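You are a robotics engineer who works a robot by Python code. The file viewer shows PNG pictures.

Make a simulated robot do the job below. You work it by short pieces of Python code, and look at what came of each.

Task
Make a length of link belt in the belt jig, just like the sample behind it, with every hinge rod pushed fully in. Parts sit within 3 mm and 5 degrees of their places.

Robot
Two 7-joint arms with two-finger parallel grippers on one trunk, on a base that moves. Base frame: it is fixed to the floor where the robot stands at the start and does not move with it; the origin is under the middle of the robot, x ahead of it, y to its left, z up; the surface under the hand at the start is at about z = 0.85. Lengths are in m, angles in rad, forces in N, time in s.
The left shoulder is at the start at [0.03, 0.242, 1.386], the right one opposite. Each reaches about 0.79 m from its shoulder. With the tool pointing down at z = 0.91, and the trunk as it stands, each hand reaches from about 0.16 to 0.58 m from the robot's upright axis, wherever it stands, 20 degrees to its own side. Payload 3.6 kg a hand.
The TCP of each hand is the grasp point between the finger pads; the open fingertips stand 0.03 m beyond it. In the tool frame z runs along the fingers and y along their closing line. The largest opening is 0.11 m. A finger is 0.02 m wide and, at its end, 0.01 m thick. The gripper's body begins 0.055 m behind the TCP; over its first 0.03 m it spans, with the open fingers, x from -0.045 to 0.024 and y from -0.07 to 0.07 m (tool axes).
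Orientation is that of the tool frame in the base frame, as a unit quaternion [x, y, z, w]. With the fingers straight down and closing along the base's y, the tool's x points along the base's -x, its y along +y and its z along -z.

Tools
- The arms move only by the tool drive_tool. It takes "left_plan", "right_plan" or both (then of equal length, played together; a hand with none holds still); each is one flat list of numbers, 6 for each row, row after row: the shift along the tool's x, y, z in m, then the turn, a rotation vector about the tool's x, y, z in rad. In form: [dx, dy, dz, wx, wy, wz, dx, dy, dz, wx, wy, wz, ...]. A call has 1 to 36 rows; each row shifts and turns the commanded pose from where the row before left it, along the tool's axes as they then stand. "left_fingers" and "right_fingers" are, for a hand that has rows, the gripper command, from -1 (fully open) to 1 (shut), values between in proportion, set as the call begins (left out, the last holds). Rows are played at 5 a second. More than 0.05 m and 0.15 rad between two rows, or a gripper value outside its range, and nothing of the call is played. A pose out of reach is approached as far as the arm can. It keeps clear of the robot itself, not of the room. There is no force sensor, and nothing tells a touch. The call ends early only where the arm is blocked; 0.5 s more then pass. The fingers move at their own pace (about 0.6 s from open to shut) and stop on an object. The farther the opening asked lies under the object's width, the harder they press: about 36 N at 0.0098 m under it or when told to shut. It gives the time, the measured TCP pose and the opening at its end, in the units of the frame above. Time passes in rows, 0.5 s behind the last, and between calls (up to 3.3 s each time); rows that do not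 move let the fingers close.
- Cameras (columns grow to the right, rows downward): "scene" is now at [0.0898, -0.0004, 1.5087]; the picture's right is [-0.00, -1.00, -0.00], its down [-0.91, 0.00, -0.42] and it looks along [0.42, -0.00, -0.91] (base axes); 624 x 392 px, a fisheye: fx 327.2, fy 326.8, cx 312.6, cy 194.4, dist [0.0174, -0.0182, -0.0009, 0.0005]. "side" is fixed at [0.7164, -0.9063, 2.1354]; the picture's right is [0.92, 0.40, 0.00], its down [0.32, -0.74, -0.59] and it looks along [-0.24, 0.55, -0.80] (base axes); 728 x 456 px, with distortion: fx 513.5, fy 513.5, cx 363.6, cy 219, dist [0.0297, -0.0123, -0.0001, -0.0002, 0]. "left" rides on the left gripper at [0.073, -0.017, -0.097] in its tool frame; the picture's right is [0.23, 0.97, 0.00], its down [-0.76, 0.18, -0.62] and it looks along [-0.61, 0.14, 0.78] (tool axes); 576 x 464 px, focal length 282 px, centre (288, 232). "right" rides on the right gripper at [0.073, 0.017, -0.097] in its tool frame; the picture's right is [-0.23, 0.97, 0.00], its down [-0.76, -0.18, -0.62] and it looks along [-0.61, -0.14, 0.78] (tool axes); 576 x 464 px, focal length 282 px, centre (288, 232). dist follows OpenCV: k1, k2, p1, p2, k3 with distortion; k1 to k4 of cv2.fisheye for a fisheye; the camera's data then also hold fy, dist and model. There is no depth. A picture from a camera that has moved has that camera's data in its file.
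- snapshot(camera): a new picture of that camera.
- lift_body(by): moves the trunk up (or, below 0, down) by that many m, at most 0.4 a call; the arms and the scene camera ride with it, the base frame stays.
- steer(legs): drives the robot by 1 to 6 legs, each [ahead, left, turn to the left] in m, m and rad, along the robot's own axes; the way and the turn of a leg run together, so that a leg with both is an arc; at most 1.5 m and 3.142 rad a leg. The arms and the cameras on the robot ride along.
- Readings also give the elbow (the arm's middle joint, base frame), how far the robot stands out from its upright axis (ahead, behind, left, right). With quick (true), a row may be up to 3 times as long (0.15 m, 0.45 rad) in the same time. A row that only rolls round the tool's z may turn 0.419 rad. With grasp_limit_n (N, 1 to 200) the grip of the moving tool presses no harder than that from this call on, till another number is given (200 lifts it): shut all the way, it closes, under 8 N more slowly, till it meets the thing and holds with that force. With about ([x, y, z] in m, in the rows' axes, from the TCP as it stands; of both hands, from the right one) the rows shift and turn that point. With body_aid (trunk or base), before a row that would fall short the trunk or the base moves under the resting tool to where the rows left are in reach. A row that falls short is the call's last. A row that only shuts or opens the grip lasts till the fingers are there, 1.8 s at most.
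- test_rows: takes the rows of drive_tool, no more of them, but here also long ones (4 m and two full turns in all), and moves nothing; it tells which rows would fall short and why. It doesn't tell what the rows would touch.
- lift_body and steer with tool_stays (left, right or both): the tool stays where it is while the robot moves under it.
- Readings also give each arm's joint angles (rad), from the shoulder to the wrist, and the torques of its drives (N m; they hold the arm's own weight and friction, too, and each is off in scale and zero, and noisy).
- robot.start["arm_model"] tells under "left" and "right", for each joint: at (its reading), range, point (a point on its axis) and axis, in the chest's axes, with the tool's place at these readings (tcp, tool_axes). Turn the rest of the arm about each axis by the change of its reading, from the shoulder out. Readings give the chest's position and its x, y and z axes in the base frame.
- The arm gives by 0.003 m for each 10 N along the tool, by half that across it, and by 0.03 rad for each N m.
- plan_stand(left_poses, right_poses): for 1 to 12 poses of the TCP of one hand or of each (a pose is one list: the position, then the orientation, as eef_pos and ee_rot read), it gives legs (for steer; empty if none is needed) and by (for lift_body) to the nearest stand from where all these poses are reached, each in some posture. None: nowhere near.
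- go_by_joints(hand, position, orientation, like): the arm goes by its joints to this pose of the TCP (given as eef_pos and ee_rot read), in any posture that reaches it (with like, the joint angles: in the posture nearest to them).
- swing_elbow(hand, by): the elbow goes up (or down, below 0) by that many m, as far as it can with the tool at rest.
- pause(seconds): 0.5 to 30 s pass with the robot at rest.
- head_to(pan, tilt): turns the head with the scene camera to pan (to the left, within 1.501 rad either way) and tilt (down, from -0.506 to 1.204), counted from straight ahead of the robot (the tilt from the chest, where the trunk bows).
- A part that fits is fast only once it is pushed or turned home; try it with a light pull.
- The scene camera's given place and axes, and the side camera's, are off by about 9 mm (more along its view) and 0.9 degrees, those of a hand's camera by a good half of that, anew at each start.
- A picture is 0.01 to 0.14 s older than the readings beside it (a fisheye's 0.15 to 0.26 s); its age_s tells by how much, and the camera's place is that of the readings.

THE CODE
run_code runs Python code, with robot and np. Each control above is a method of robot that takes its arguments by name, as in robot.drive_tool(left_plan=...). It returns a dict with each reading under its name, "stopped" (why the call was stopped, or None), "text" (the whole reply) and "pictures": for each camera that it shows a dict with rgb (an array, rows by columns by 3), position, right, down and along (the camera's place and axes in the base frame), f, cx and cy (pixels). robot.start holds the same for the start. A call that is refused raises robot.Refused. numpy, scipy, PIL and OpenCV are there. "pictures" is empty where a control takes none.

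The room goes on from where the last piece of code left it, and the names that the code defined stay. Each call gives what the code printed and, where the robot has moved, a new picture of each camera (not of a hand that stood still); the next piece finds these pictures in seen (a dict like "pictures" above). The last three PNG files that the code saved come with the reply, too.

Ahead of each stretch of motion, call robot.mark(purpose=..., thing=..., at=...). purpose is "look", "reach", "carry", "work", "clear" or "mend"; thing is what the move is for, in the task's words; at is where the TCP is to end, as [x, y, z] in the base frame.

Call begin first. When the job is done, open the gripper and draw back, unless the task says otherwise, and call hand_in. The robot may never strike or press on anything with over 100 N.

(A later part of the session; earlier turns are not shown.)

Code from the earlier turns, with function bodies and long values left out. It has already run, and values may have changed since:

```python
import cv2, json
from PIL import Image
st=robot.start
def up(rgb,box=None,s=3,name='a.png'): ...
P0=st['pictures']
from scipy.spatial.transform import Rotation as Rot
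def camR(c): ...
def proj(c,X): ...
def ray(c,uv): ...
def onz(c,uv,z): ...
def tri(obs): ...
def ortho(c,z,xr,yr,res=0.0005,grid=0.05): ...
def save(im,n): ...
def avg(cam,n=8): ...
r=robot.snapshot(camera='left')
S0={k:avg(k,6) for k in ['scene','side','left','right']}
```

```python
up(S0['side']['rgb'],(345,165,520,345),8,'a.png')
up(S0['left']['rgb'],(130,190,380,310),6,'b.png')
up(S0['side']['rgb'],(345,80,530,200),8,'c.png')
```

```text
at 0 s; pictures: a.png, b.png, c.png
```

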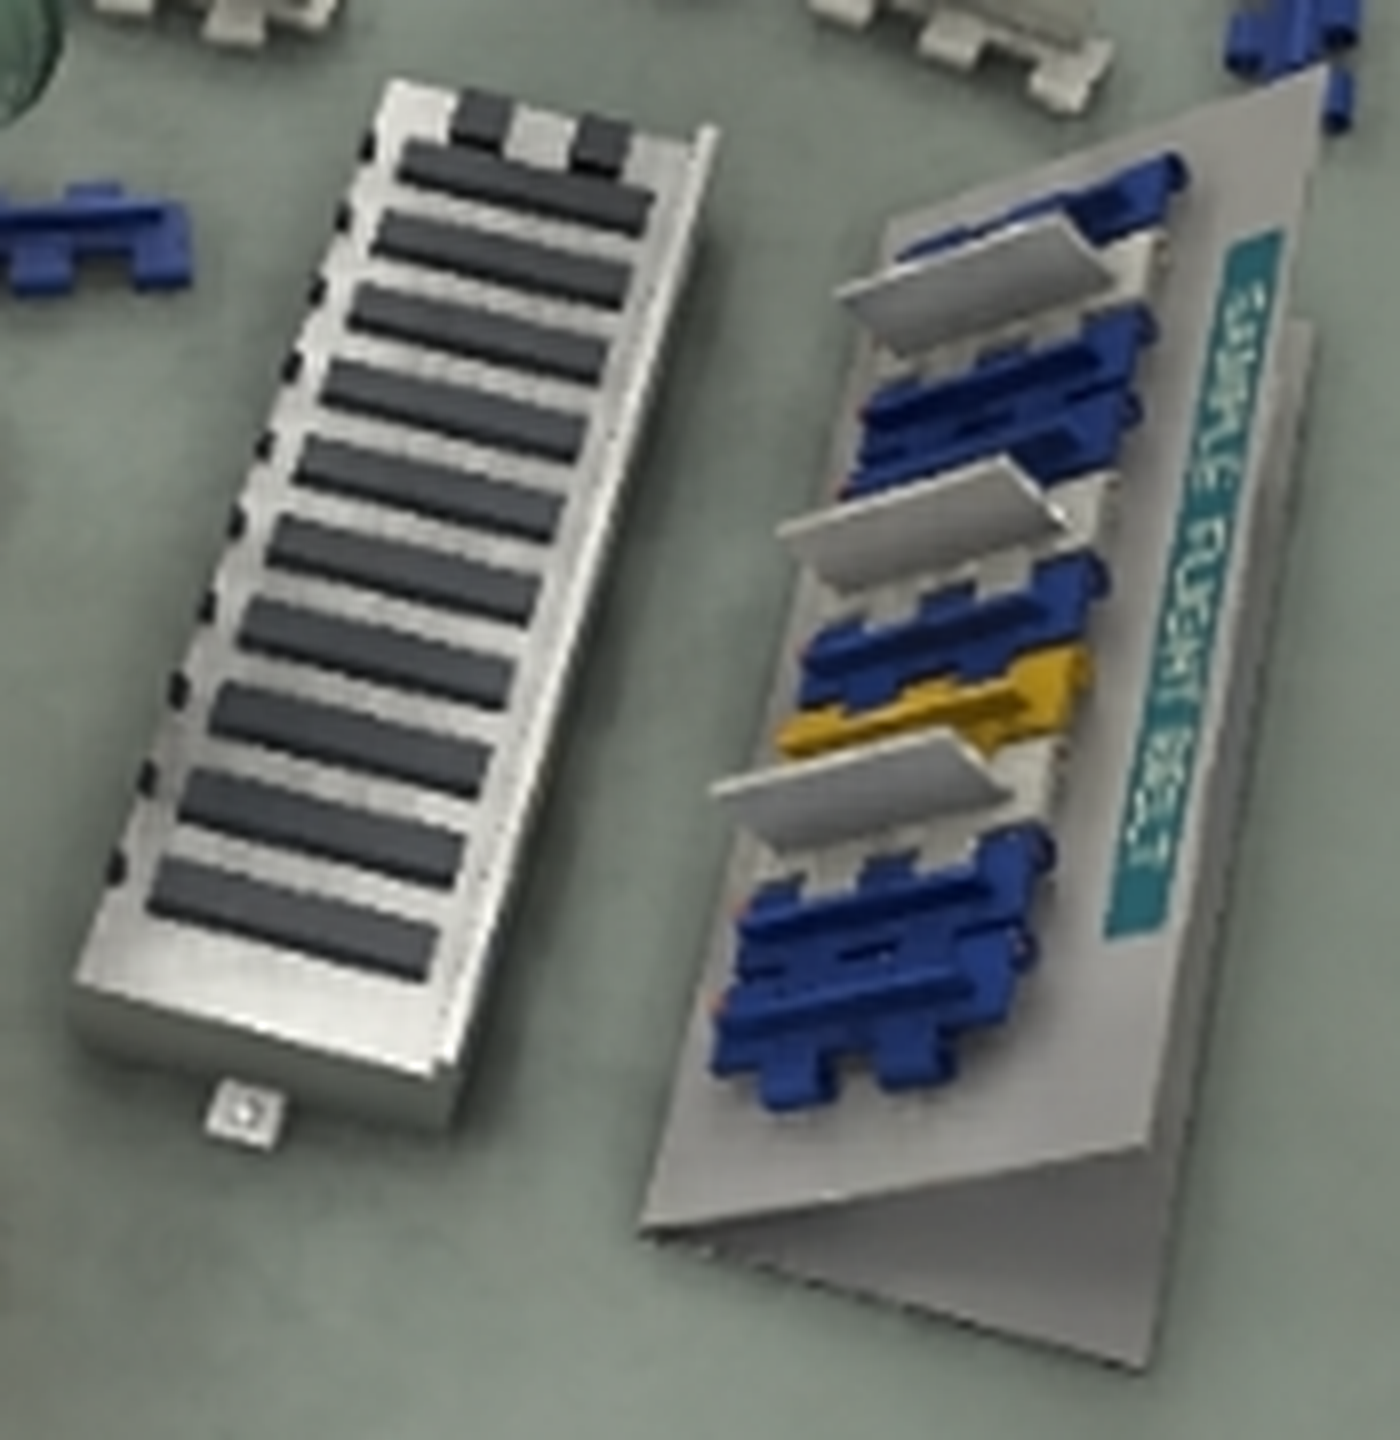

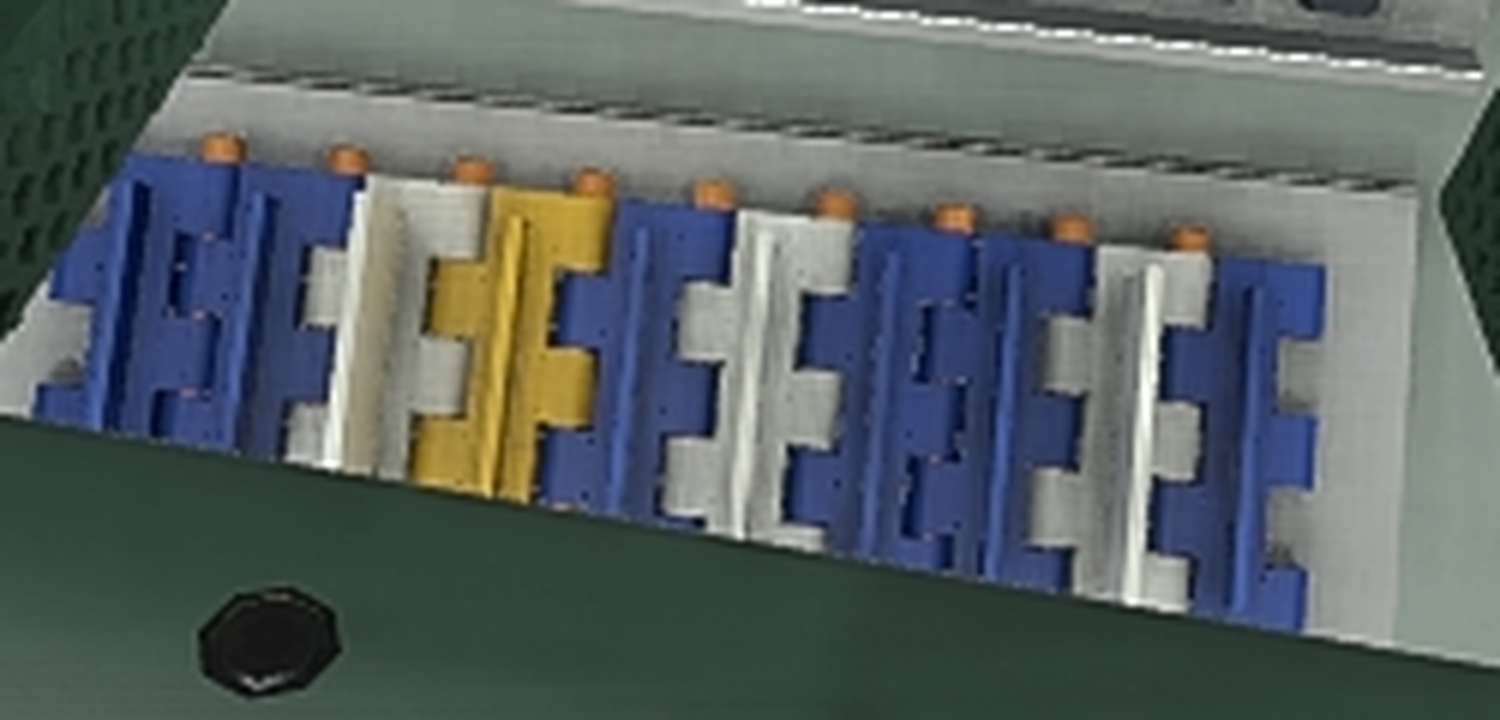

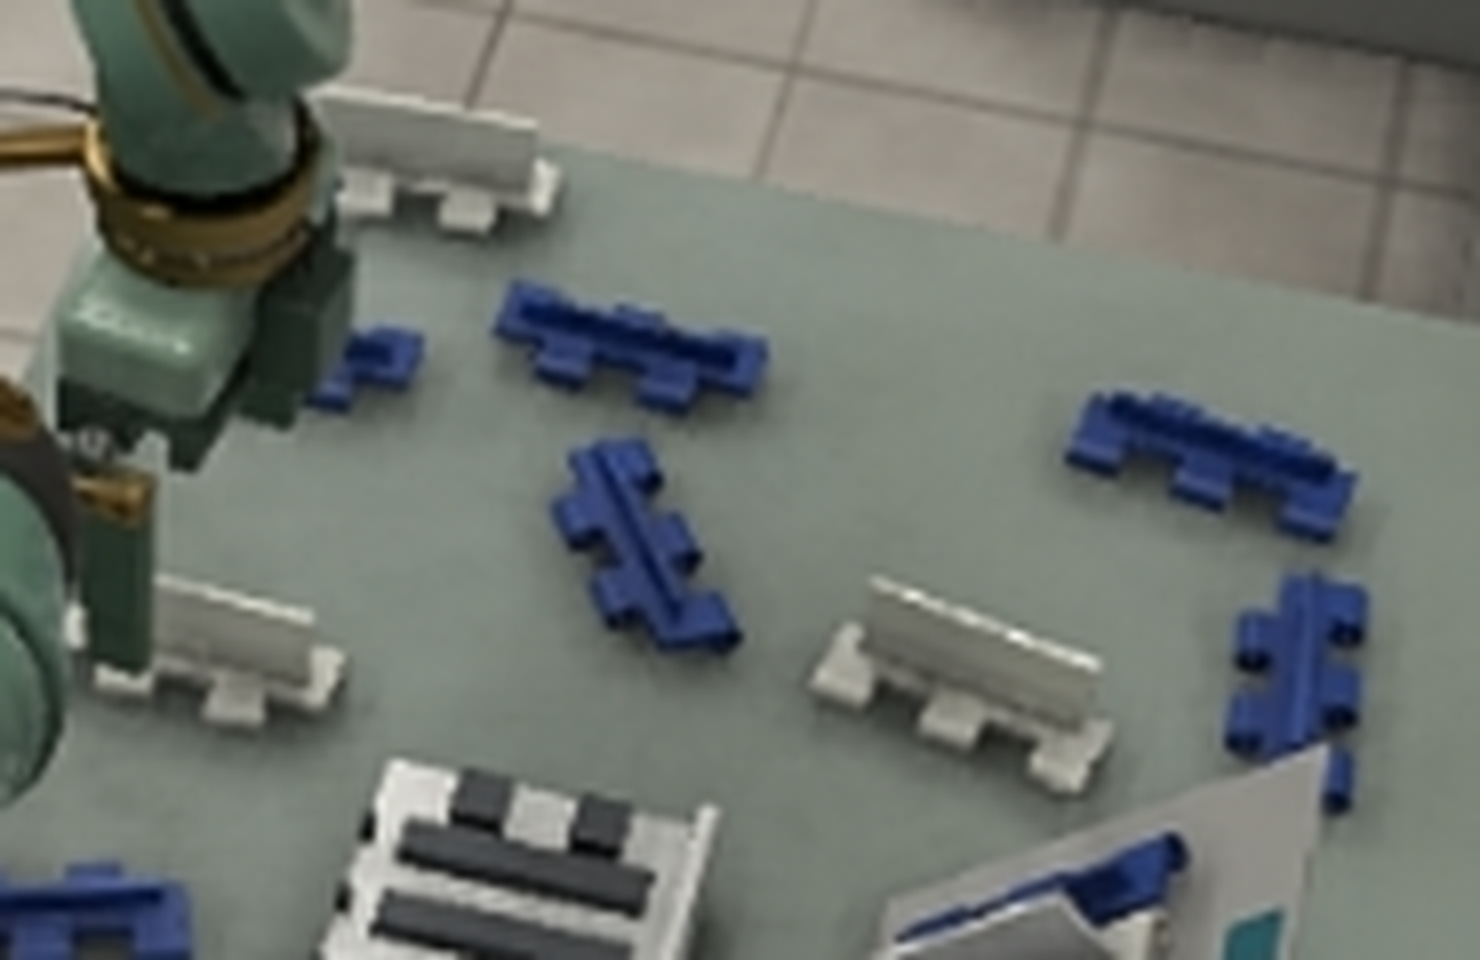

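```python
L,Rr,Sd,Sc=S0['left'],S0['right'],S0['side'],S0['scene']
def px(p,o,s): return np.array(p,float)/s+np.array(o)-0.5
pts={
'nr_top':[(L,px((87,101),(70,60),4)),(Rr,px((133,439),(370,0),5)),(Sd,px((75,980),(345,165),8)),(Sc,px((1122,450),(70,30),3))],
'nl_top':[(L,px((493,739),(320,0),6)),(Sd,px((390,80),(345,165),8)),(Sc,px((541,521),(70,30),3))],
'nr_bot':[(L,px((160,70),(70,60),4)),(Rr,px((88,405),(370,0),5)),(Sd,px((72,1035),(345,165),8))],
'bar10_nr':[(L,px((191,167),(70,60),4)),(Rr,px((287,450),(370,0),5)),(Sd,px((148,895),(345,165),8)),(Sc,px((1079,432),(70,30),3))],
'bar10_nl':[(L,px((248,172),(70,60),4)),(Rr,px((360,423),(370,0),5)),(Sd,px((160,857),(345,165),8))],
'bar9_nr':[(L,px((305,181),(70,60),4)),(Rr,px((443,390),(370,0),5))],
'bar8_nr':[(L,px((419,194),(70,60),4)),(Rr,px((607,327),(370,0),5))],
'bar8_fr':[(L,px((452,458),(70,60),4)),(Rr,px((594,703),(370,0),5))],
'rod1tip':[(L,px((37,64),(0,0),1)),(Rr,px((1288,590),(120,0),6)),(Sd,px((405,935),(240,80),4)),(Sc,px((1205,465),(70,30),3))],
'screw':[(Rr,px((80,645),(370,0),5)),(Sd,px((245,1112),(345,165),8))],
}
for k,o in pts.items():
    X,e=tri(o); print(k,X,np.round(e,1).tolist())
    if o[0][0] is L and o[1][0] is Rr: print('    LR',tri(o[:2]))
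import os; print(os.cpu_count())
try:
    import numba; print('numba')
except Exception as e: print(e)
```

```text
nr_top [ 0.4154 -0.2898  0.8952] [[-0.9, 4.8], [-2.0, -4.2], [-1.4, -0.0], [-2.1, -1.1]]
    LR (array([ 0.415 , -0.288 ,  0.8952]), [array([0.4438, 4.8299]), array([-0.6454, -4.8319])])
nl_top [0.3633 0.1333 0.8902] [[-0.1, 0.9], [-1.5, 1.0], [-1.8, -1.5]]
nr_bot [ 0.4151 -0.2865  0.849 ] [[0.7, 5.6], [-0.3, -5.1], [-0.4, 0.2]]
    LR (array([ 0.4148, -0.287 ,  0.8486]), [array([0.4112, 5.2891]), array([-0.6932, -5.2841])])
bar10_nr [ 0.4258 -0.2543  0.9035] [[-0.2, 4.7], [-2.0, -3.1], [-1.8, 0.0], [-2.0, -1.1]]
    LR (array([ 0.4245, -0.253 ,  0.9047]), [array([0.2041, 4.1263]), array([-0.4854, -4.3071])])
bar10_nl [ 0.4247 -0.2351  0.9002] [[1.6, 5.4], [-1.6, -3.0], [-0.9, -0.3]]
    LR (array([ 0.4224, -0.2353,  0.9036]), [array([0.1443, 4.2174]), array([-0.4261, -4.4981])])
bar9_nr [ 0.4198 -0.2165  0.9047] [[0.1, 3.6], [-0.3, -3.9]]
    LR (array([ 0.4198, -0.2165,  0.9047]), [array([0.084 , 3.5767]), array([-0.3127, -3.9032])])
bar8_nr [ 0.415  -0.1796  0.9042] [[-0.0, 3.2], [-0.2, -3.6]]
    LR (array([ 0.415 , -0.1796,  0.9042]), [array([-0.0144,  3.1689]), array([-0.1626, -3.6216])])
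bar8_fr [ 0.5099 -0.1676  0.9094] [[-0.2, 2.7], [-0.5, -3.0]]
    LR (array([ 0.5099, -0.1676,  0.9094]), [array([-0.2275,  2.719 ]), array([-0.4781, -3.0169])])
rod1tip [ 0.4122 -0.3672  0.8771] [[-2.0, 5.8], [-2.4, -5.8], [-1.1, 0.0], [-2.5, -1.0]]
    LR (array([ 0.413 , -0.3653,  0.8748]), [array([1.0407, 6.4761]), array([-1.1594, -5.8954])])
screw [ 0.4854 -0.2933  0.8599] [[-0.6, -0.2], [0.2, -0.3]]
2
No module named 'numba'
at 0 s; pictures: none, as the robot has not moved
```

```python
def Rtool(yaw,tilt=0.0):
    # yaw: direction of tool -x (ahead) ; tilt: fingers lean toward ahead
    return Rot.from_euler('z',yaw)*Rot.from_euler('y',-tilt)*Rot.from_quat([0,1,0,0])
def pose7(p,R): return list(map(float,p))+list(map(float,R.as_quat()))
d2r=np.pi/180
mods={'W1':(0.255,0.175,6),'Ba':(0.255,0.017,205),'Y':(0.258,-0.128,96),'Bb':(0.215,0.36,8),'W2':(0.24,0.48,6),'Bc':(0.357,0.425,5),'Bd':(0.41,0.315,-50),'W3':(0.56,0.285,178),'Be':(0.615,0.46,186),'Bf':(0.68,0.36,-84)}
slots=[(0.43+0.0042*i,0.095-0.0378*i) for i in range(10)]
for k,(x,y,a) in mods.items():
    print(k,robot.plan_stand(left_poses=[pose7((x,y,0.9),Rtool(a*d2r))])['text'])
for i in [0,4,6,7,8,9]:
    print(i,robot.plan_stand(left_poses=[pose7((*slots[i],0.94),Rtool(6*d2r))])['text'])
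allp=[pose7((x,y,0.9),Rtool(a*d2r)) for x,y,a in mods.values()]+[pose7((*slots[i],0.94),Rtool(6*d2r)) for i in (0,9)]
r=robot.plan_stand(left_poses=allp); print(r)
```

```text
W1 legs: []
by: 0.0
Ba legs: []
by: 0.0
Y legs: [[0.0, -0.075, 0.0]]
by: 0.0
Bb legs: []
by: 0.0
W2 legs: []
by: 0.0
Bc legs: []
by: 0.0
Bd legs: []
by: -0.1
W3 legs: []
by: -0.3
Be legs: [[0.0, 0.075, 0.0], [0.0, 0.0, -0.524]]
by: -0.2
Bf legs: [[0.0, 0.15, 0.0], [0.0, 0.0, -1.047]]
by: -0.2
0 legs: []
by: -0.1
4 legs: [[0.0, -0.075, 0.0]]
by: -0.1
6 legs: [[0.0, 0.0, -0.262]]
by: -0.2
7 legs: [[0.075, -0.15, 0.0]]
by: -0.1
8 legs: [[0.075, -0.15, 0.0]]
by: -0.1
9 legs: [[0.075, -0.225, 0.0]]
by: -0.1
{'stopped': None, 'text': 'legs: [[0.0, 0.225, 0.0], [0.0, 0.0, -1.571]]\nby: 0.0', 'legs': [[0.0, 0.225, 0.0], [0.0, 0.0, -1.571]], 'by': 0.0, 'pictures': {}}
at 0 s; pictures: scene, side
```

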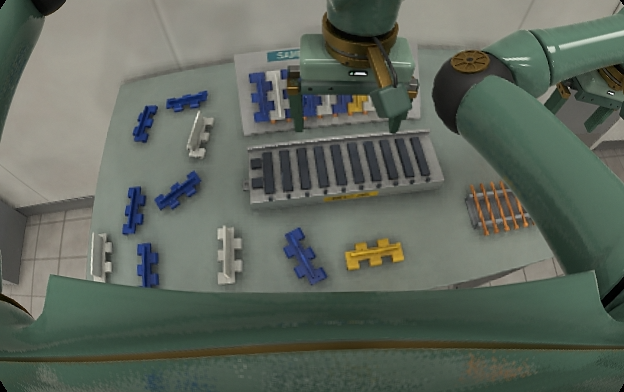

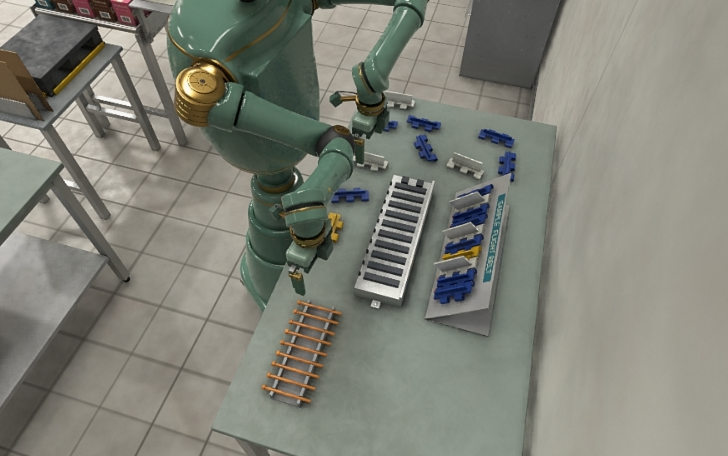

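```python
AM=st['arm_model']
def fk(hand,q,full=False):
    m=AM[hand]; R=np.eye(3); t=np.zeros(3); axs=[];pts=[]
    for i in range(7):
        a=np.array(m['axis'][i]); a/=np.linalg.norm(a); p=np.array(m['point'][i])
        axs.append(R@a); pts.append(R@p+t)
        Ri=cv2.Rodrigues(a*(q[i]-m['at'][i]))[0]
        t=t+R@(p-Ri@p); R=R@Ri
    T=np.array(m['tool_axes']).T; u,s,vt=np.linalg.svd(T); T=u@vt
    p=R@np.array(m['tcp'])+t
    return (p,R@T,np.array(axs),np.array(pts)) if full else (p,R@T)
def ik(hand,p,R,q0,iters=80,margin=0.05):
    rg=np.array(AM[hand]['range']); q=np.array(q0,float)
    for it in range(iters):
        pp,RR,ax,pt=fk(hand,q,True)
        e=np.r_[p-pp,0.3*cv2.Rodrigues(R@RR.T)[0].ravel()]
        if np.linalg.norm(e)<2e-4: return q,True
        J=np.vstack([np.cross(ax,pp-pt).T,0.3*ax.T])
        fr=np.ones(7)
        for k in range(2):
            Jf=J*fr; dq=Jf.T@np.linalg.solve(Jf@Jf.T+1e-4*np.eye(6),e)
            hit=((q+dq<rg[:,0]+margin)&(q<=rg[:,0]+margin+1e-6))|((q+dq>rg[:,1]-margin)&(q>=rg[:,1]-margin-1e-6))
            if not hit.any(): break
            fr[hit]=0
        dq*=min(1,0.3/np.abs(dq).max()); q=np.clip(q+dq,rg[:,0]+margin,rg[:,1]-margin)
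    return q,False
for h in ['left','right']:
    q=np.array(AM[h]['at']); 
    for e in [0.035,0.2,0.4,0.6,1.0,2.5]:
        q[3]=e; p,R,ax,pt=fk(h,q,True); print(h,e,np.linalg.norm(pt[5]-pt[1]),np.linalg.norm(pt[5]-p))
    print(fk(h,np.zeros(7),True))
im=Sd['rgb'].copy(); im=cv2.resize(im,None,fx=3,fy=3,interpolation=cv2.INTER_CUBIC)
for z,r in [(0.85,0.1),(1.0,0.1),(1.1,0.14),(1.25,0.16),(0.3,0.27),(0.6,0.12)]:
    a=np.linspace(0,6.283,60); uv=proj(Sd,np.c_[r*np.cos(a),r*np.sin(a),np.full(60,z)])
    cv2.polylines(im,[((uv+.5)*3).astype(np.int32)],True,(255,0,0),1); cv2.putText(im,str((z,r)),tuple(((uv[30]+.5)*3).astype(int)),0,0.6,(255,255,0),1)
save(im[0:1100,300:1500],'a.png')
print(onz(Sd,[(212,430),(265,305),(556,127),(415,98)],0.85))
print(onz(Sc,[(455,286),(553,258),(121,82),(88,275)],0.85))
```

```text
left 0.035 0.6008722444522022 0.189973971901416
left 0.2 0.602767910342403 0.18997397190141596
left 0.4 0.5995781056550867 0.189973971901416
left 0.6 0.5904071573793361 0.189973971901416
left 1.0 0.5545494028652663 0.189973971901416
left 2.5 0.24551873228378293 0.18997397190141604
(array([ 0.0197,  0.2417, -0.7897]), array([[-1.    , -0.    ,  0.0007],
       [-0.    ,  1.    , -0.0003],
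       [-0.0007, -0.0003, -1.    ]]), array([[ 0.    , -1.    ,  0.0001],
       [ 1.    ,  0.    ,  0.0003],
       [-0.0004,  0.0002,  1.    ],
       [ 0.    , -1.    ,  0.0002],
       [-0.0005,  0.0002,  1.    ],
       [-0.0002, -0.8658,  0.5004],
       [-0.0007,  0.0003,  1.    ]]), array([[ 0.0194,  0.1738,  0.0002],
       [ 0.0194,  0.2418,  0.0002],
       [ 0.0195,  0.2418, -0.0934],
       [ 0.0487,  0.2417, -0.3118],
       [ 0.0196,  0.2417, -0.4039],
       [ 0.0197,  0.2417, -0.5998],
       [ 0.0197,  0.2417, -0.6548]]))
right 0.035 0.600952966011707 0.19008253470532224
right 0.2 0.6028459901217521 0.19008253470532227
right 0.4 0.5996522576013376 0.19008253470532221
right 0.6 0.5904766233922771 0.1900825347053222
right 1.0 0.554607413955825 0.1900825347053221
right 2.5 0.2455167410840006 0.19008253470532216
(array([ 0.0197, -0.2416, -0.7898]), array([[-1.    , -0.0001,  0.0004],
       [-0.0001,  1.    , -0.0001],
       [-0.0004, -0.0001, -1.    ]]), array([[ 0.    , -1.    ,  0.0001],
       [-1.    , -0.    , -0.0004],
       [ 0.0004, -0.0001, -1.    ],
       [-0.    , -1.    ,  0.0001],
       [ 0.0005, -0.0001, -1.    ],
       [ 0.0003, -0.866 , -0.5001],
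       [ 0.0004, -0.0001, -1.    ]]), array([[ 0.0194, -0.1735,  0.0003],
       [ 0.0194, -0.2416,  0.0003],
       [ 0.0194, -0.2416, -0.0933],
       [ 0.0486, -0.2416, -0.3117],
       [ 0.0195, -0.2416, -0.4039],
       [ 0.0195, -0.2416, -0.5997],
       [ 0.0196, -0.2416, -0.6547]]))
[[ 0.256  -0.7501  0.85  ]
 [ 0.2057 -0.4149  0.85  ]
 [ 0.805   0.613   0.85  ]
 [ 0.2897  0.5608  0.85  ]]
[[ 0.1813 -0.304   0.85  ]
 [ 0.221  -0.5977  0.85  ]
 [ 0.8046  0.6182  0.85  ]
 [ 0.1892  0.5325  0.85  ]]
at 0 s; pictures: a.png
```

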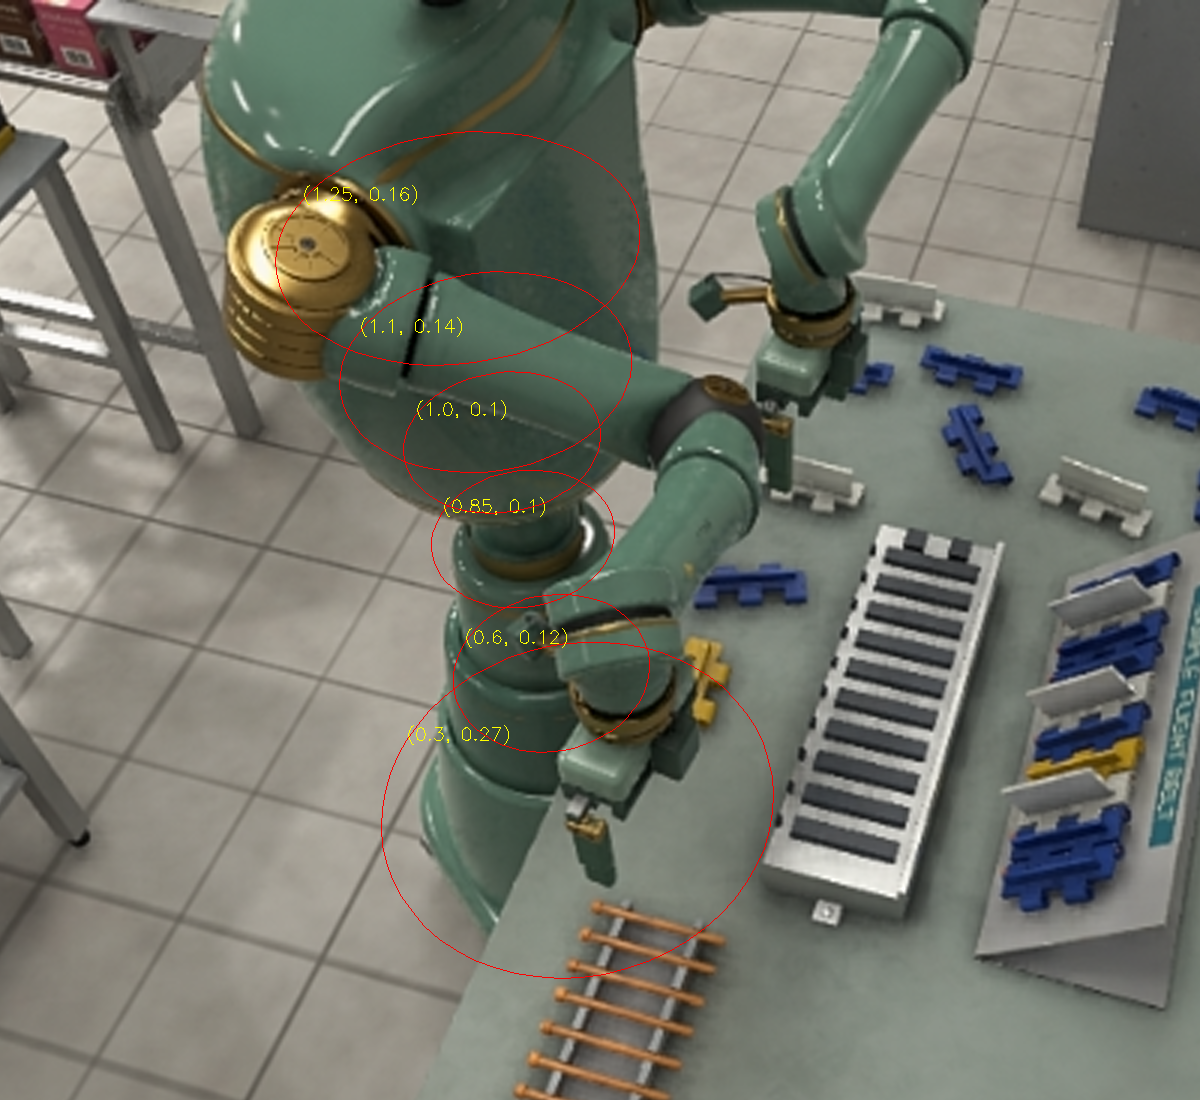

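```python
src=r'''
from scipy.ndimage import map_coordinates, gaussian_filter
from scipy.spatial import cKDTree
def prism(poly,axis,a,b,mat=0,smooth=()):
    poly=np.asarray(poly,float); n=len(poly); V=np.zeros((2*n,3)); o=[(1,2),(0,2),(0,1)][axis]
    V[:n,o[0]]=poly[:,0];V[:n,o[1]]=poly[:,1];V[n:]=V[:n]; V[:n,axis]=a; V[n:,axis]=b
    return dict(V=V,n=n,mat=mat,smooth=set(smooth))
def box(u0,u1,v0,v1,w0,w1,mat=0): return prism([(v0,w0),(v1,w0),(v1,w1),(v0,w1)],0,u0,u1,mat)
def place(S,R,t): return [dict(s,V=s['V']@R.T+t) for s in S]
def planes(s):
    V=s['V'];n=s['n'];c=V.mean(0); j=(np.arange(n)+1)%n
    N=np.cross(V[j]-V[:n],V[n:]-V[:n]); N2=np.cross(V[1]-V[0],V[n//2+1]-V[0]) 
    N=np.vstack([N,N2,N2]); P=np.vstack([V[:n],V[0],V[n]]); N/=np.linalg.norm(N,axis=1,keepdims=True)+1e-15
    N*=np.sign(((P-c)*N).sum(1))[:,None]; return N,(N*P).sum(1)
def samples(S,c,step=2.5,occ=()):
    o=np.asarray(c['position']); PL=[planes(s) for s in S]; off=np.cumsum([0]+[len(s['V']) for s in S]); VV=np.vstack([s['V'] for s in S]); UV=proj(c,VV)
    dep=(VV-o)@camR(c)[2]
    A=[];B=[];T=[];N1=[];N2=[];F=[];SI=[]
    for k,s in enumerate(S):
        if s.get('noedge'): continue
        n=s['n'];N,d=PL[k]; fr=N@o-d>0
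        E=[(i,i+n,(i-1)%n,i,i in s['smooth']) for i in range(n)]+[(i,(i+1)%n,i,n,False) for i in range(n)]+[(i+n,(i+1)%n+n,i,n+1,False) for i in range(n)]
        for a,b,f1,f2,sm in E:
            if not(fr[f1] or fr[f2]) or (sm and fr[f1] and fr[f2]): continue
            if min(dep[off[k]+a],dep[off[k]+b])<0.01: continue
            l=np.linalg.norm(UV[off[k]+a]-UV[off[k]+b]); m=min(int(l/step+0.5),400)
            if m<1: continue
            for t in (np.arange(m)+.5)/m:
                A.append(off[k]+a);B.append(off[k]+b);T.append(t);N1.append(N[f1]);N2.append(N[f2]);F.append((fr[f1],fr[f2]));SI.append(k)
    if not A: return dict(A=np.zeros(0,int),B=np.zeros(0,int),T=np.zeros(0),uv=np.zeros((0,2)),n=np.zeros((0,2)),sil=np.zeros(0,bool),SI=np.zeros(0,int))
    A,B,T,N1,N2,F,SI=map(np.array,(A,B,T,N1,N2,F,SI)); X=VV[A]*(1-T[:,None])+VV[B]*T[:,None]
    uv=proj(c,X); H,W=c['rgb'].shape[:2]; ok=(uv[:,0]>3)&(uv[:,0]<W-4)&(uv[:,1]>3)&(uv[:,1]<H-4)
    A,B,T,N1,N2,F,SI,X,uv=[z[ok] for z in (A,B,T,N1,N2,F,SI,X,uv)]
    ok=np.ones(len(A),bool); mats=np.array([s['mat'] for s in S])[SI]; D=X-o; Ln=np.linalg.norm(D,axis=1)
    cc=(N1*N2).sum(1)[:,None]; t1=cc*N1-N2; t1/=np.linalg.norm(t1,axis=1,keepdims=True)+1e-12; t2=cc*N2-N1; t2/=np.linalg.norm(t2,axis=1,keepdims=True)+1e-12
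    p1=X+1e-4*N1+2e-4*t1; p2=X+1e-4*N2+2e-4*t2
    for k,(N,d) in enumerate(PL+[planes(s) for s in occ]):
        oth=SI!=k; mk=S[k]['mat'] if k<len(S) else -99
        in1=((p1@N.T-d)<0).all(1)&oth; in2=((p2@N.T-d)<0).all(1)&oth
        ok&=~((in1|in2)&(mats==mk))&~(in1&~F[:,1])&~(in2&~F[:,0])&~(in1&in2)
        den=D@N.T; num=d-N@o
        with np.errstate(divide='ignore',invalid='ignore'): t=num/den
        tin=np.where(den<0,t,-1e9).max(1); tout=np.where(den>0,t,1e9).min(1)
        ok&=~(oth&(tin<tout)&(tout>0)&((1-tin)*Ln>4e-4))
    e=proj(c,X+1e-3*(VV[B]-VV[A]))-uv; e/=np.linalg.norm(e,axis=1,keepdims=True)+1e-15; nn=np.c_[-e[:,1],e[:,0]]
    return dict(A=A[ok],B=B[ok],T=T[ok],uv=uv[ok],n=nn[ok],sil=(F[:,0]!=F[:,1])[ok],SI=SI[ok])
def gmask(c):
    if '_m' not in c:
        im=cv2.GaussianBlur(c['rgb'],(0,0),1.0).astype(float)+1
        m=((im[...,1]/im[...,0]>1.30)&(im[...,1]>im[...,2]*1.03)).astype(np.uint8)
        m=cv2.morphologyEx(m,cv2.MORPH_OPEN,np.ones((4,4),np.uint8)); m=cv2.morphologyEx(m,cv2.MORPH_CLOSE,np.ones((9,9),np.uint8))
        if c.get('model') is None:
            H,W=m.shape; mm=np.pad(m,((0,1),(0,0)),constant_values=1); ff=(1-mm).astype(np.uint8); nl,lab,stt,_=cv2.connectedComponentsWithStats(ff)
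            for i in range(1,nl):
                if stt[i,1]>255: m[lab[:H]==i]=1
        c['_m']=cv2.dilate(m,np.ones((7,7),np.uint8))>0
    return c['_m']
def match(c,sp,rng=3.0,thr=5.0,mask=True,sep=2.2):
    if len(sp['A'])==0: return dict(sp,tg=sp['uv'],w=np.zeros(0))
    if '_f' not in c: c['_f']=cv2.GaussianBlur(c['rgb'].astype(np.float32),(0,0),0.6)
    ss=np.arange(-rng-1,rng+1.01,0.25); uv=sp['uv'];n=sp['n']; tg=np.c_[n[:,1],-n[:,0]]
    prof=0
    for a in (-1,0,1):
        P=(uv[:,None]+ss[None,:,None]*n[:,None]+a*tg[:,None]).astype(np.float32)
        prof=prof+cv2.remap(c['_f'],P[...,0],P[...,1],cv2.INTER_CUBIC)/3
    g=np.linalg.norm(prof[:,4:]-prof[:,:-4],axis=2)/1.732; s2=ss[2:-2]
    pk=np.zeros_like(g,bool); pk[:,1:-1]=(g[:,1:-1]>=g[:,:-2])&(g[:,1:-1]>g[:,2:])
    sc=np.where(pk,g*np.exp(-0.5*(s2/(0.6*rng))**2),0); i=sc.argmax(1); r=np.arange(len(i)); ok=(sc[r,i]>0)&(g[r,i]>thr); i=np.clip(i,1,len(s2)-2)
    dd=(g[r,i-1]-g[r,i+1])/(2*(g[r,i-1]-2*g[r,i]+g[r,i+1])-1e-9); s=s2[i]+0.25*np.clip(dd,-1,1)
    w=np.clip(g[r,i]/20,0.3,1)
    if mask: 
        m=gmask(c); ok&=~m[np.round(uv[:,1]).astype(int),np.round(uv[:,0]).astype(int)]
    if sep:
        tr=cKDTree(uv)
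        for a,b in tr.query_pairs(sep+1.5):
            dn=abs((uv[a]-uv[b])@n[a])
            if abs(n[a]@n[b])>0.9 and 0.35<dn<sep:
                for x,y in((a,b),(b,a)): w[x]=min(w[x],0.5 if sp['sil'][x] and not sp['sil'][y] else 0.08)
    out={k:v[ok] for k,v in sp.items()}; out['tg']=(uv+s[:,None]*n)[ok]; out['w']=w[ok]; return out
def eres(VV,c,m):
    X=VV[m['A']]*(1-m['T'][:,None])+VV[m['B']]*m['T'][:,None]
    return ((proj(c,X)-m['tg'])*m['n']).sum(1)
def verts(S): return np.vstack([s['V'] for s in S])
def overlay(c,S,box_=None,s=4,name='a.png',col=(255,0,0),occ=()):
    H,W=c['rgb'].shape[:2]; sp=samples(S,c,1.5,occ)
    if box_ is None:
        lo=np.maximum(sp['uv'].min(0)-12,0).astype(int); hi=np.minimum(sp['uv'].max(0)+12,[W,H]).astype(int); box_=(lo[0],lo[1],hi[0],hi[1])
        s=min(s,1500/(hi[0]-lo[0]),1300/(hi[1]-lo[1]))
    im=Image.fromarray(c['rgb']).crop(box_); im=np.array(im.resize((int(im.width*s),int(im.height*s)),Image.BICUBIC))
    for p in (sp['uv']+.5-np.array(box_[:2]))*s-.5: cv2.circle(im,(int(round(p[0])),int(round(p[1]))),1,col,-1)
    if name: save(im,name)
    return im
def rv(v): return cv2.Rodrigues(np.asarray(v,float))[0]
def Rz(a): return rv([0,0,a])
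def adjcam(c,d):
    R=camR(c); o=dict(c); o['position']=np.asarray(c['position'])+R.T@d[:3]; R2=rv(d[3:6])@R; o['right'],o['down'],o['along']=R2; return o
def gn(fun,x0,iters=3,h=1e-6):
    x=np.array(x0,float)
    for it in range(iters):
        r,rob=fun(x); J=np.stack([(fun(x+h*e)[0]-r)/h for e in np.eye(len(x))],1); dx=np.zeros(len(x))
        for k in range(4):
            rr=r+J@dx; w=np.where(rob>0,1/(1+(rr/np.maximum(rob,1e-9))**2),1); Hh=J.T@(J*w[:,None]); dx=-np.linalg.solve(Hh+1e-9*np.eye(len(x)),J.T@(w*r))
        x=x+dx
    return x,np.sqrt(np.diag(np.linalg.inv(Hh+1e-9*np.eye(len(x)))))
'''
exec(src)
JP=dict(p=.0378,bl=.05,bw=.009,bh=.008,u0=-.068,u1=.068,v0=-.215,v1=.207,th=.04,pu0=-.066,pu1=-.061,pw=.004,ph=.011,fu=.062,fh=.014,ku=.024,kl=.01,kv0=.183,kv1=.203,kh=.013)
def jig(P):
    S=[box(P['u0'],P['u1'],P['v0'],P['v1'],-P['th'],0,1),box(P['fu'],P['u1'],P['v0'],P['v1'],0,P['fh'],1)]
    for i in range(10):
        v=(4.5-i)*P['p']; S.append(box(-P['bl'],P['bl'],v-P['bw'],v+P['bw'],0,P['bh'],2)); S.append(box(P['pu0'],P['pu1'],v-P['pw'],v+P['pw'],0,P['ph'],2))
    for sg in(-1,1): S.append(box(sg*P['ku']-P['kl'],sg*P['ku']+P['kl'],P['kv0'],P['kv1'],0,P['kh'],2))
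    return S
# initial cameras from hand-picked points
names=['left','right','side','scene']; idx={id(S0[n]):i for i,n in enumerate(names)}
pts['bar1_nl']=[(L,px((1217,287),(70,60),4)),(Sd,px((408,141),(345,165),8)),(Sc,px((579,487+4),(70,30),3))][:2]
pts['bar1_fr']=[(L,px((1110,526),(70,60),4)),(Sc,px((603,367),(70,30),3))]
keys=list(pts); X0=np.array([tri(pts[k])[0] for k in keys])
sig=np.array([[.003]*3+[.0055]*3]*2+[[.005,.005,.007]+[.009]*3]*2)
def f(x):
    D=x[:24].reshape(4,6); X=x[24:].reshape(-1,3); cs=[adjcam(S0[n],D[i]) for i,n in enumerate(names)]
    r=[(proj(cs[idx[id(c)]],X[j])-uv)/0.7 for j,k in enumerate(keys) for c,uv in pts[k]]
    r=np.concatenate(r+[(D/sig).ravel(),[(X[2,2]-0.85)/0.004]]); return r,np.zeros(len(r))
x,sd=gn(f,np.r_[np.zeros(24),X0.ravel()]); D0=x[:24].reshape(4,6); print(D0); print(dict(zip(keys,x[24:].reshape(-1,3)))); print(np.round(f(x)[0],1))
```

```text
[[ 0.0005  0.0028  0.      0.0039 -0.0028  0.0105]
 [-0.0023 -0.0018 -0.0014 -0.0065  0.0058 -0.0072]
 [ 0.0002 -0.0006  0.0028  0.0014  0.0028  0.0076]
 [-0.0006 -0.0017  0.0046 -0.0037  0.0053 -0.003 ]]
{'nr_top': array([ 0.4169, -0.2892,  0.8936]), 'nl_top': array([0.3635, 0.1322, 0.8943]), 'nr_bot': array([ 0.4162, -0.2881,  0.8483]), 'bar10_nr': array([ 0.4268, -0.2537,  0.9025]), 'bar10_nl': array([ 0.4246, -0.236 ,  0.9013]), 'bar9_nr': array([ 0.4217, -0.2169,  0.903 ]), 'bar8_nr': array([ 0.4169, -0.1798,  0.9026]), 'bar8_fr': array([ 0.5136, -0.1672,  0.9056]), 'rod1tip': array([ 0.4145, -0.367 ,  0.8743]), 'screw': array([ 0.4827, -0.2942,  0.8557]), 'bar1_nl': array([0.3825, 0.0961, 0.9025]), 'bar1_fr': array([0.4835, 0.0948, 0.9015])}
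[ 0.   0.1 -0.2 -0.1  0.1 -0.3  0.1  0.   0.1 -0.2  0.3 -0.   0.1 -0.2 -0.6  0.9  0.1 -1.2  0.8  0.6  0.4 -0.1 -0.1  0.5 -0.7 -0.4  0.4  0.1  0.2  0.1 -0.4
  0.  -0.2 -0.9  0.1 -0.6  0.2  0.5  0.1 -0.7  0.2  0.6  0.1 -0.5  0.1  0.5 -0.6  1.  -0.3 -1.3  0.5  0.3 -0.7 -0.   0.1  0.  -0.1  0.1  0.2  0.4 -0.8  0.6
 -0.  -0.1 -0.  -0.1  0.2  0.9  0.   0.7 -0.5  1.9 -0.8 -0.6 -0.5 -1.2  1.1 -1.3  0.  -0.1  0.4  0.2  0.3  0.8 -0.1 -0.3  0.7 -0.4  0.6 -0.3 -0.4]
at 0 s; pictures: none, as the robot has not moved
```

```python
JK=list(JP); jp0=np.array([JP[k] for k in JK]); jp0[JK.index('th')]=0.045
jpose0=np.array([0.4549,-0.0735,0.8940,0.1255])
def jigw(P,ps): return place(jig(P),Rz(ps[3]),ps[:3])
x=np.r_[D0.ravel(),jpose0,jp0]
for rng in (5,4,3,2,2,1.5):
    D=x[:24].reshape(4,6); S=jigw(dict(zip(JK,x[28:])),x[24:28]); cs=[adjcam(S0[n],D[i]) for i,n in enumerate(names)]
    M=[match(c,samples(S,c),rng,mask=(i!=2)) for i,c in enumerate(cs)]
    def f(x):
        D=x[:24].reshape(4,6); VV=verts(jigw(dict(zip(JK,x[28:])),x[24:28]))
        r=np.concatenate([eres(VV,adjcam(S0[n],D[i]),M[i])*M[i]['w'] for i,n in enumerate(names)])
        pr=np.r_[(D/sig).ravel(),(x[28:]-jp0)/0.005,(x[26]-x[28+JK.index('th')]-0.85)/0.004]
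        return np.r_[r,pr],np.r_[np.full(len(r),0.25*rng),np.zeros(len(pr))]
    x,sd=gn(f,x,2); print(rng,[len(m['w']) for m in M],np.median(np.abs(f(x)[0])))
D1=x[:24].reshape(4,6); JP=dict(zip(JK,x[28:])); jpose=x[24:28].copy(); print(D1,jpose); print({k:round(v*1000,1) for k,v in JP.items()})
S=jigw(JP,jpose); cs=[adjcam(S0[n],D1[i]) for i,n in enumerate(names)]
overlay(cs[0],S,name='a.png',s=5); overlay(cs[1],S,name='b.png',s=6); overlay(cs[2],S,name='c.png',s=8);
```

```text
5 [1546, 1030, 872, 1062] 0.16259224338276504
4 [1591, 1015, 834, 1076] 0.11258710169493642
3 [1772, 1169, 884, 1216] 0.07065747630418998
2 [1578, 1022, 833, 1058] 0.0924323945233067
2 [1765, 1163, 882, 1210] 0.06761790634287324
1.5 [1669, 1096, 828, 1125] 0.08652713545242512
[[ 0.0022  0.0013 -0.0003  0.002   0.0004  0.0152]
 [-0.0043 -0.0032  0.0021 -0.0094  0.0062 -0.0099]
 [ 0.     -0.0012  0.0023  0.003   0.0033  0.0066]
 [-0.0028 -0.0053  0.0042  0.0053  0.0012  0.0027]] [ 0.454  -0.0718  0.8929  0.1286]
{'p': np.float64(37.9), 'bl': np.float64(50.2), 'bw': np.float64(11.0), 'bh': np.float64(4.5), 'u0': np.float64(-66.2), 'u1': np.float64(66.7), 'v0': np.float64(-213.3), 'v1': np.float64(213.3), 'th': np.float64(38.4), 'pu0': np.float64(-66.2), 'pu1': np.float64(-60.9), 'pw': np.float64(3.9), 'ph': np.float64(11.0), 'fu': np.float64(66.7), 'fh': np.float64(0.1), 'ku': np.float64(23.9), 'kl': np.float64(10.9), 'kv0': np.float64(184.8), 'kv1': np.float64(207.0), 'kh': np.float64(9.9)}
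at 0 s; pictures: a.png, b.png, c.png
```

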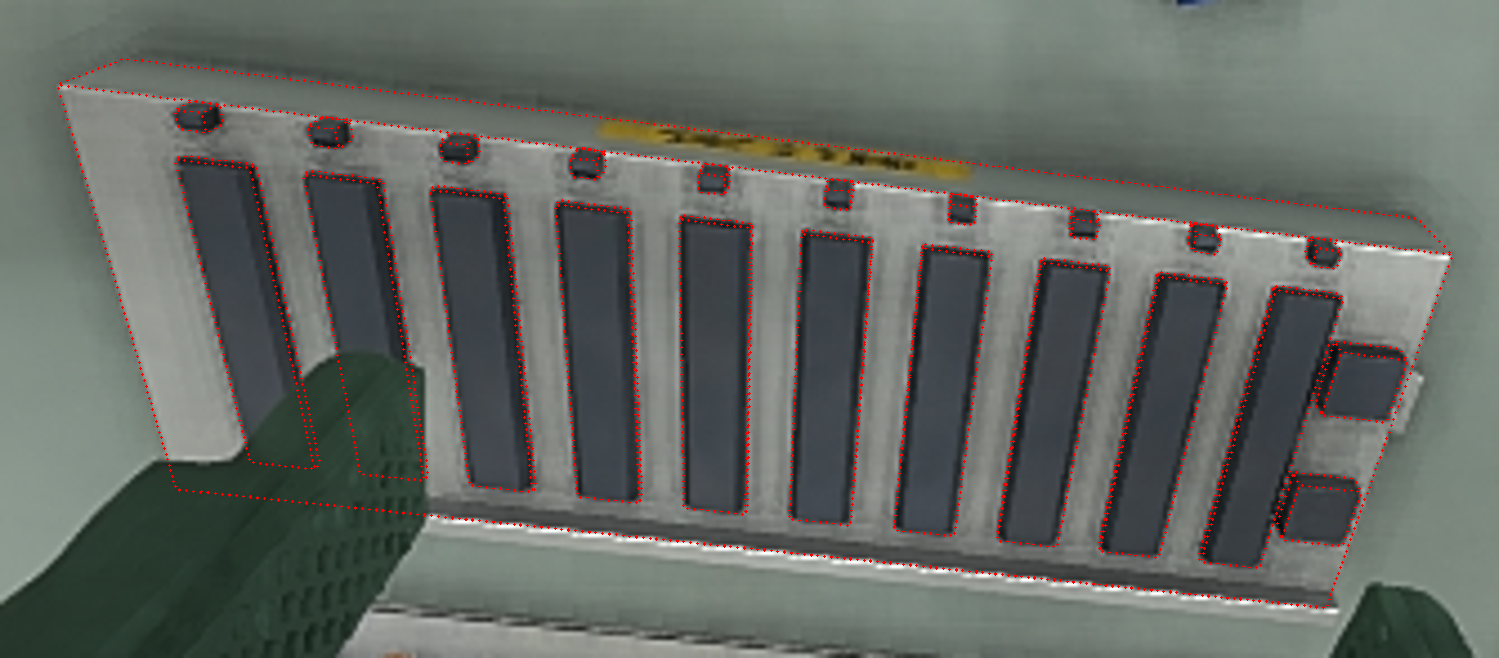

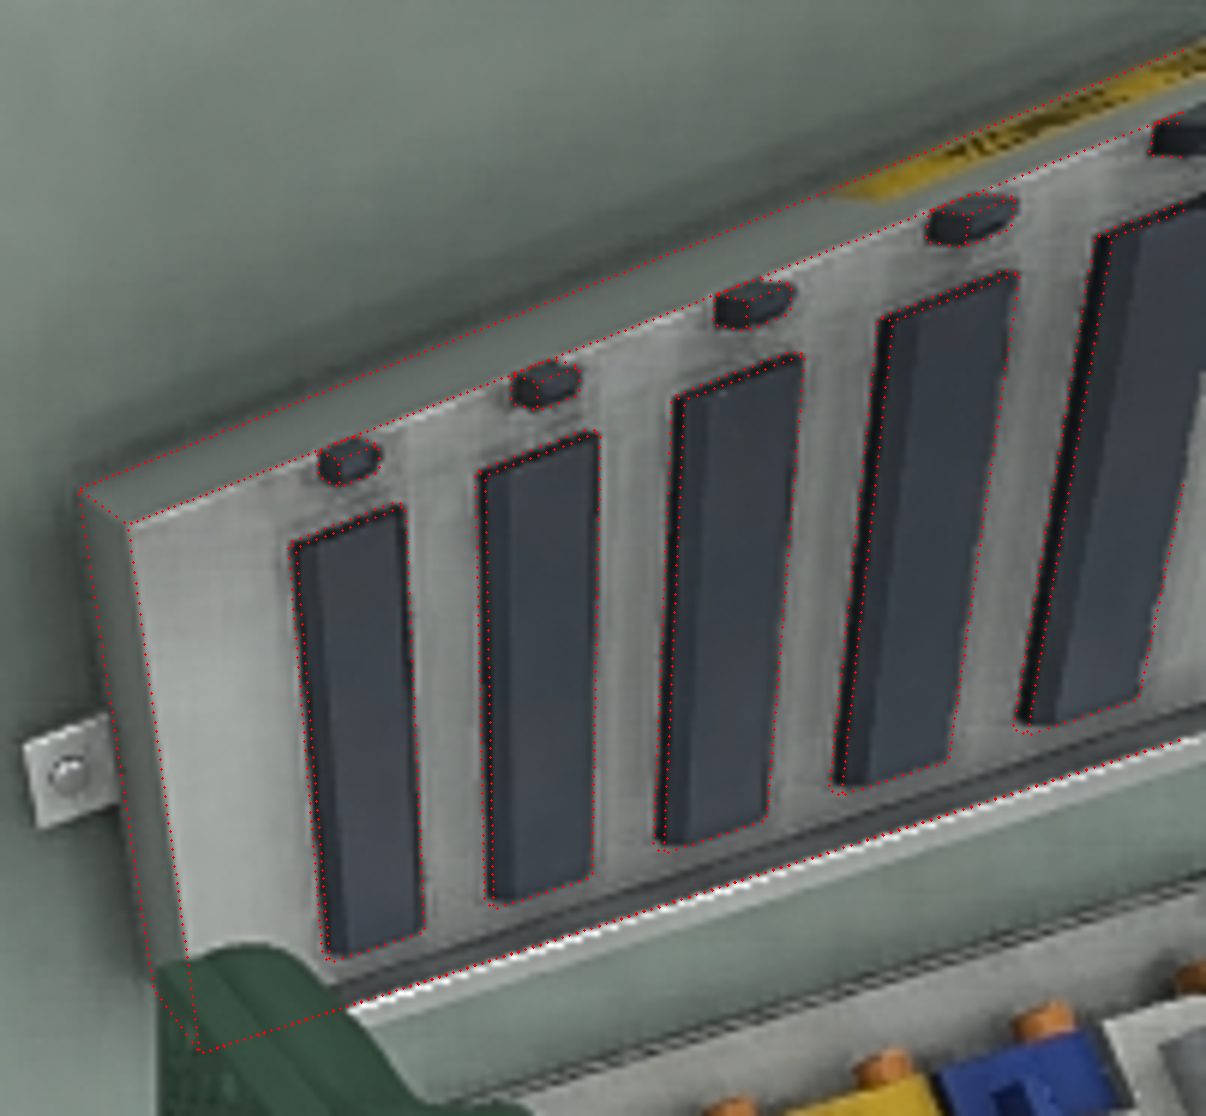

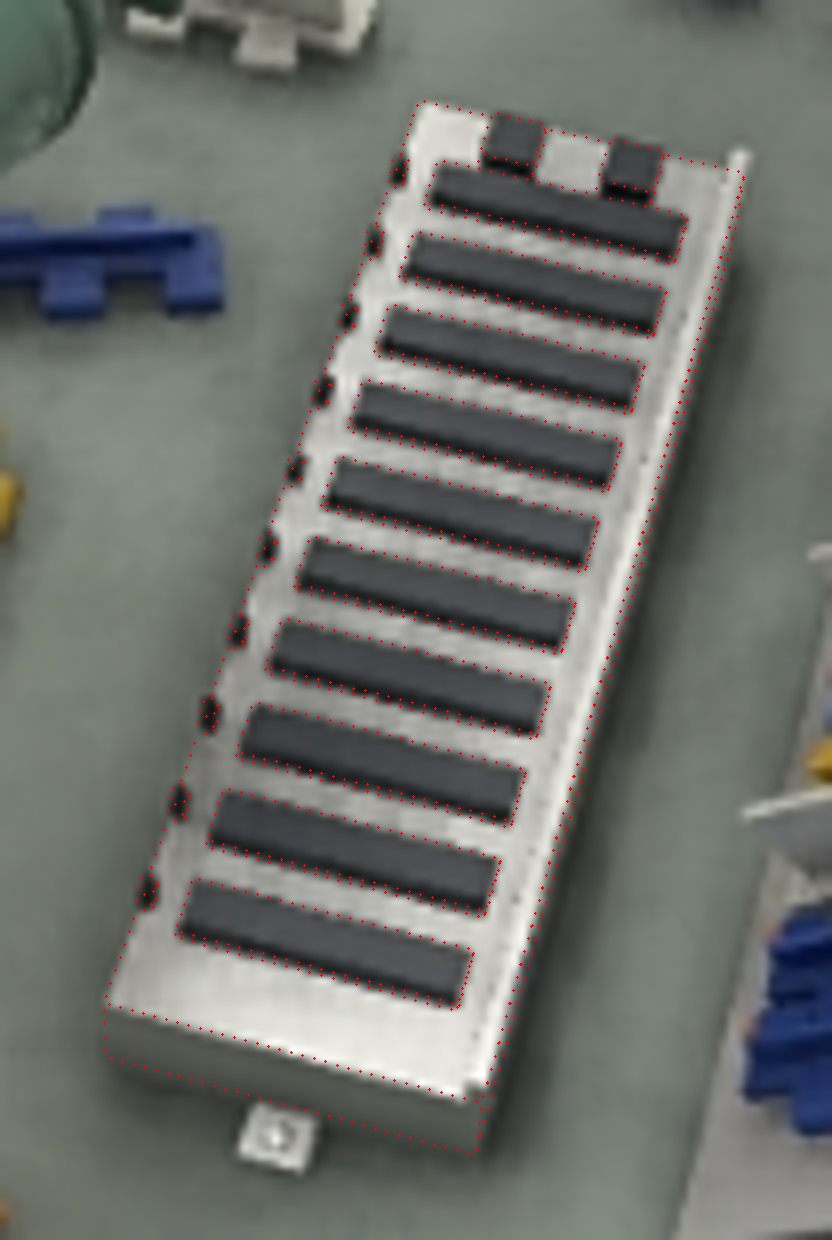

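```python
JP={k:float(v) for k,v in JP.items()}
JP.update(p=.038,bw=.0108,bh=.0045,bw2=.0078,bh2=.008,fu=.061,fh=.014,fu2=.0635,fh2=.018,th=.042,kh=.012)
def jig(P):
    S=[box(P['u0'],P['u1'],P['v0'],P['v1'],-P['th'],0,1),prism([(P['fu'],0),(P['u1'],0),(P['u1'],P['fh2']),(P['fu2'],P['fh2']),(P['fu'],P['fh'])],1,P['v0'],P['v1'],3)]
    for i in range(10):
        v=(4.5-i)*P['p']; S.append(prism([(v-P['bw'],0),(v+P['bw'],0),(v+P['bw'],P['bh']),(v+P['bw2'],P['bh2']),(v-P['bw2'],P['bh2']),(v-P['bw'],P['bh'])],0,-P['bl'],P['bl'],2)); S.append(box(P['pu0'],P['pu1'],v-P['pw'],v+P['pw'],0,P['ph'],2))
    for sg in(-1,1): S.append(box(sg*P['ku']-P['kl'],sg*P['ku']+P['kl'],P['kv0'],P['kv1'],0,P['kh'],2))
    return S
MP=dict(L=.06,dw=.0105,dt=.006,R=.0075,hp=.019,k0=.0115,k1=.0125,k2=.0355,k3=.0365,rl=.05,rw=.0025,rh=.012,fl=.052,fw=.002,fh=.04)
_ang=np.linspace(np.pi/2,-np.pi*0.94,14)
def module(P,white,mat=10):
    R=P['R'];H=2*R
    S=[box(-P['L'],P['L'],-P['dw'],P['dw'],H-P['dt'],H,mat)]
    l,w,h=(P['fl'],P['fw'],P['fh']) if white else (P['rl'],P['rw'],P['rh'])
    S.append(box(-l,l,-w,w,H,H+h,mat+100))
    for sg,a,b in[(1,-P['L'],-P['k3']),(1,-P['k0'],P['k0']),(1,P['k3'],P['L']),(-1,-P['k2'],-P['k1']),(-1,P['k1'],P['k2'])]:
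        poly=[(sg*(P['hp']+R*np.cos(t)),R+R*np.sin(t)) for t in _ang]+[(sg*(P['dw']-4e-4),H-P['dt']),(sg*(P['dw']-4e-4),H)]
        S.append(prism(poly,0,a,b,mat,smooth=range(0,15)))
    return S
def modw(P,name,ps,z): return place(module(P,name[0]=='W'),Rz(ps[2]),np.array([ps[0],ps[1],z]))
cs=[adjcam(S0[n],D1[i]) for i,n in enumerate(names)]
save(ortho(cs[3],0.865,(0.15,0.76),(-0.22,0.56),0.0005),'a.png')
save(ortho(cs[0],0.865,(0.15,0.76),(-0.22,0.56),0.0005),'b.png')
```

```text
at 0 s; pictures: a.png, b.png
```

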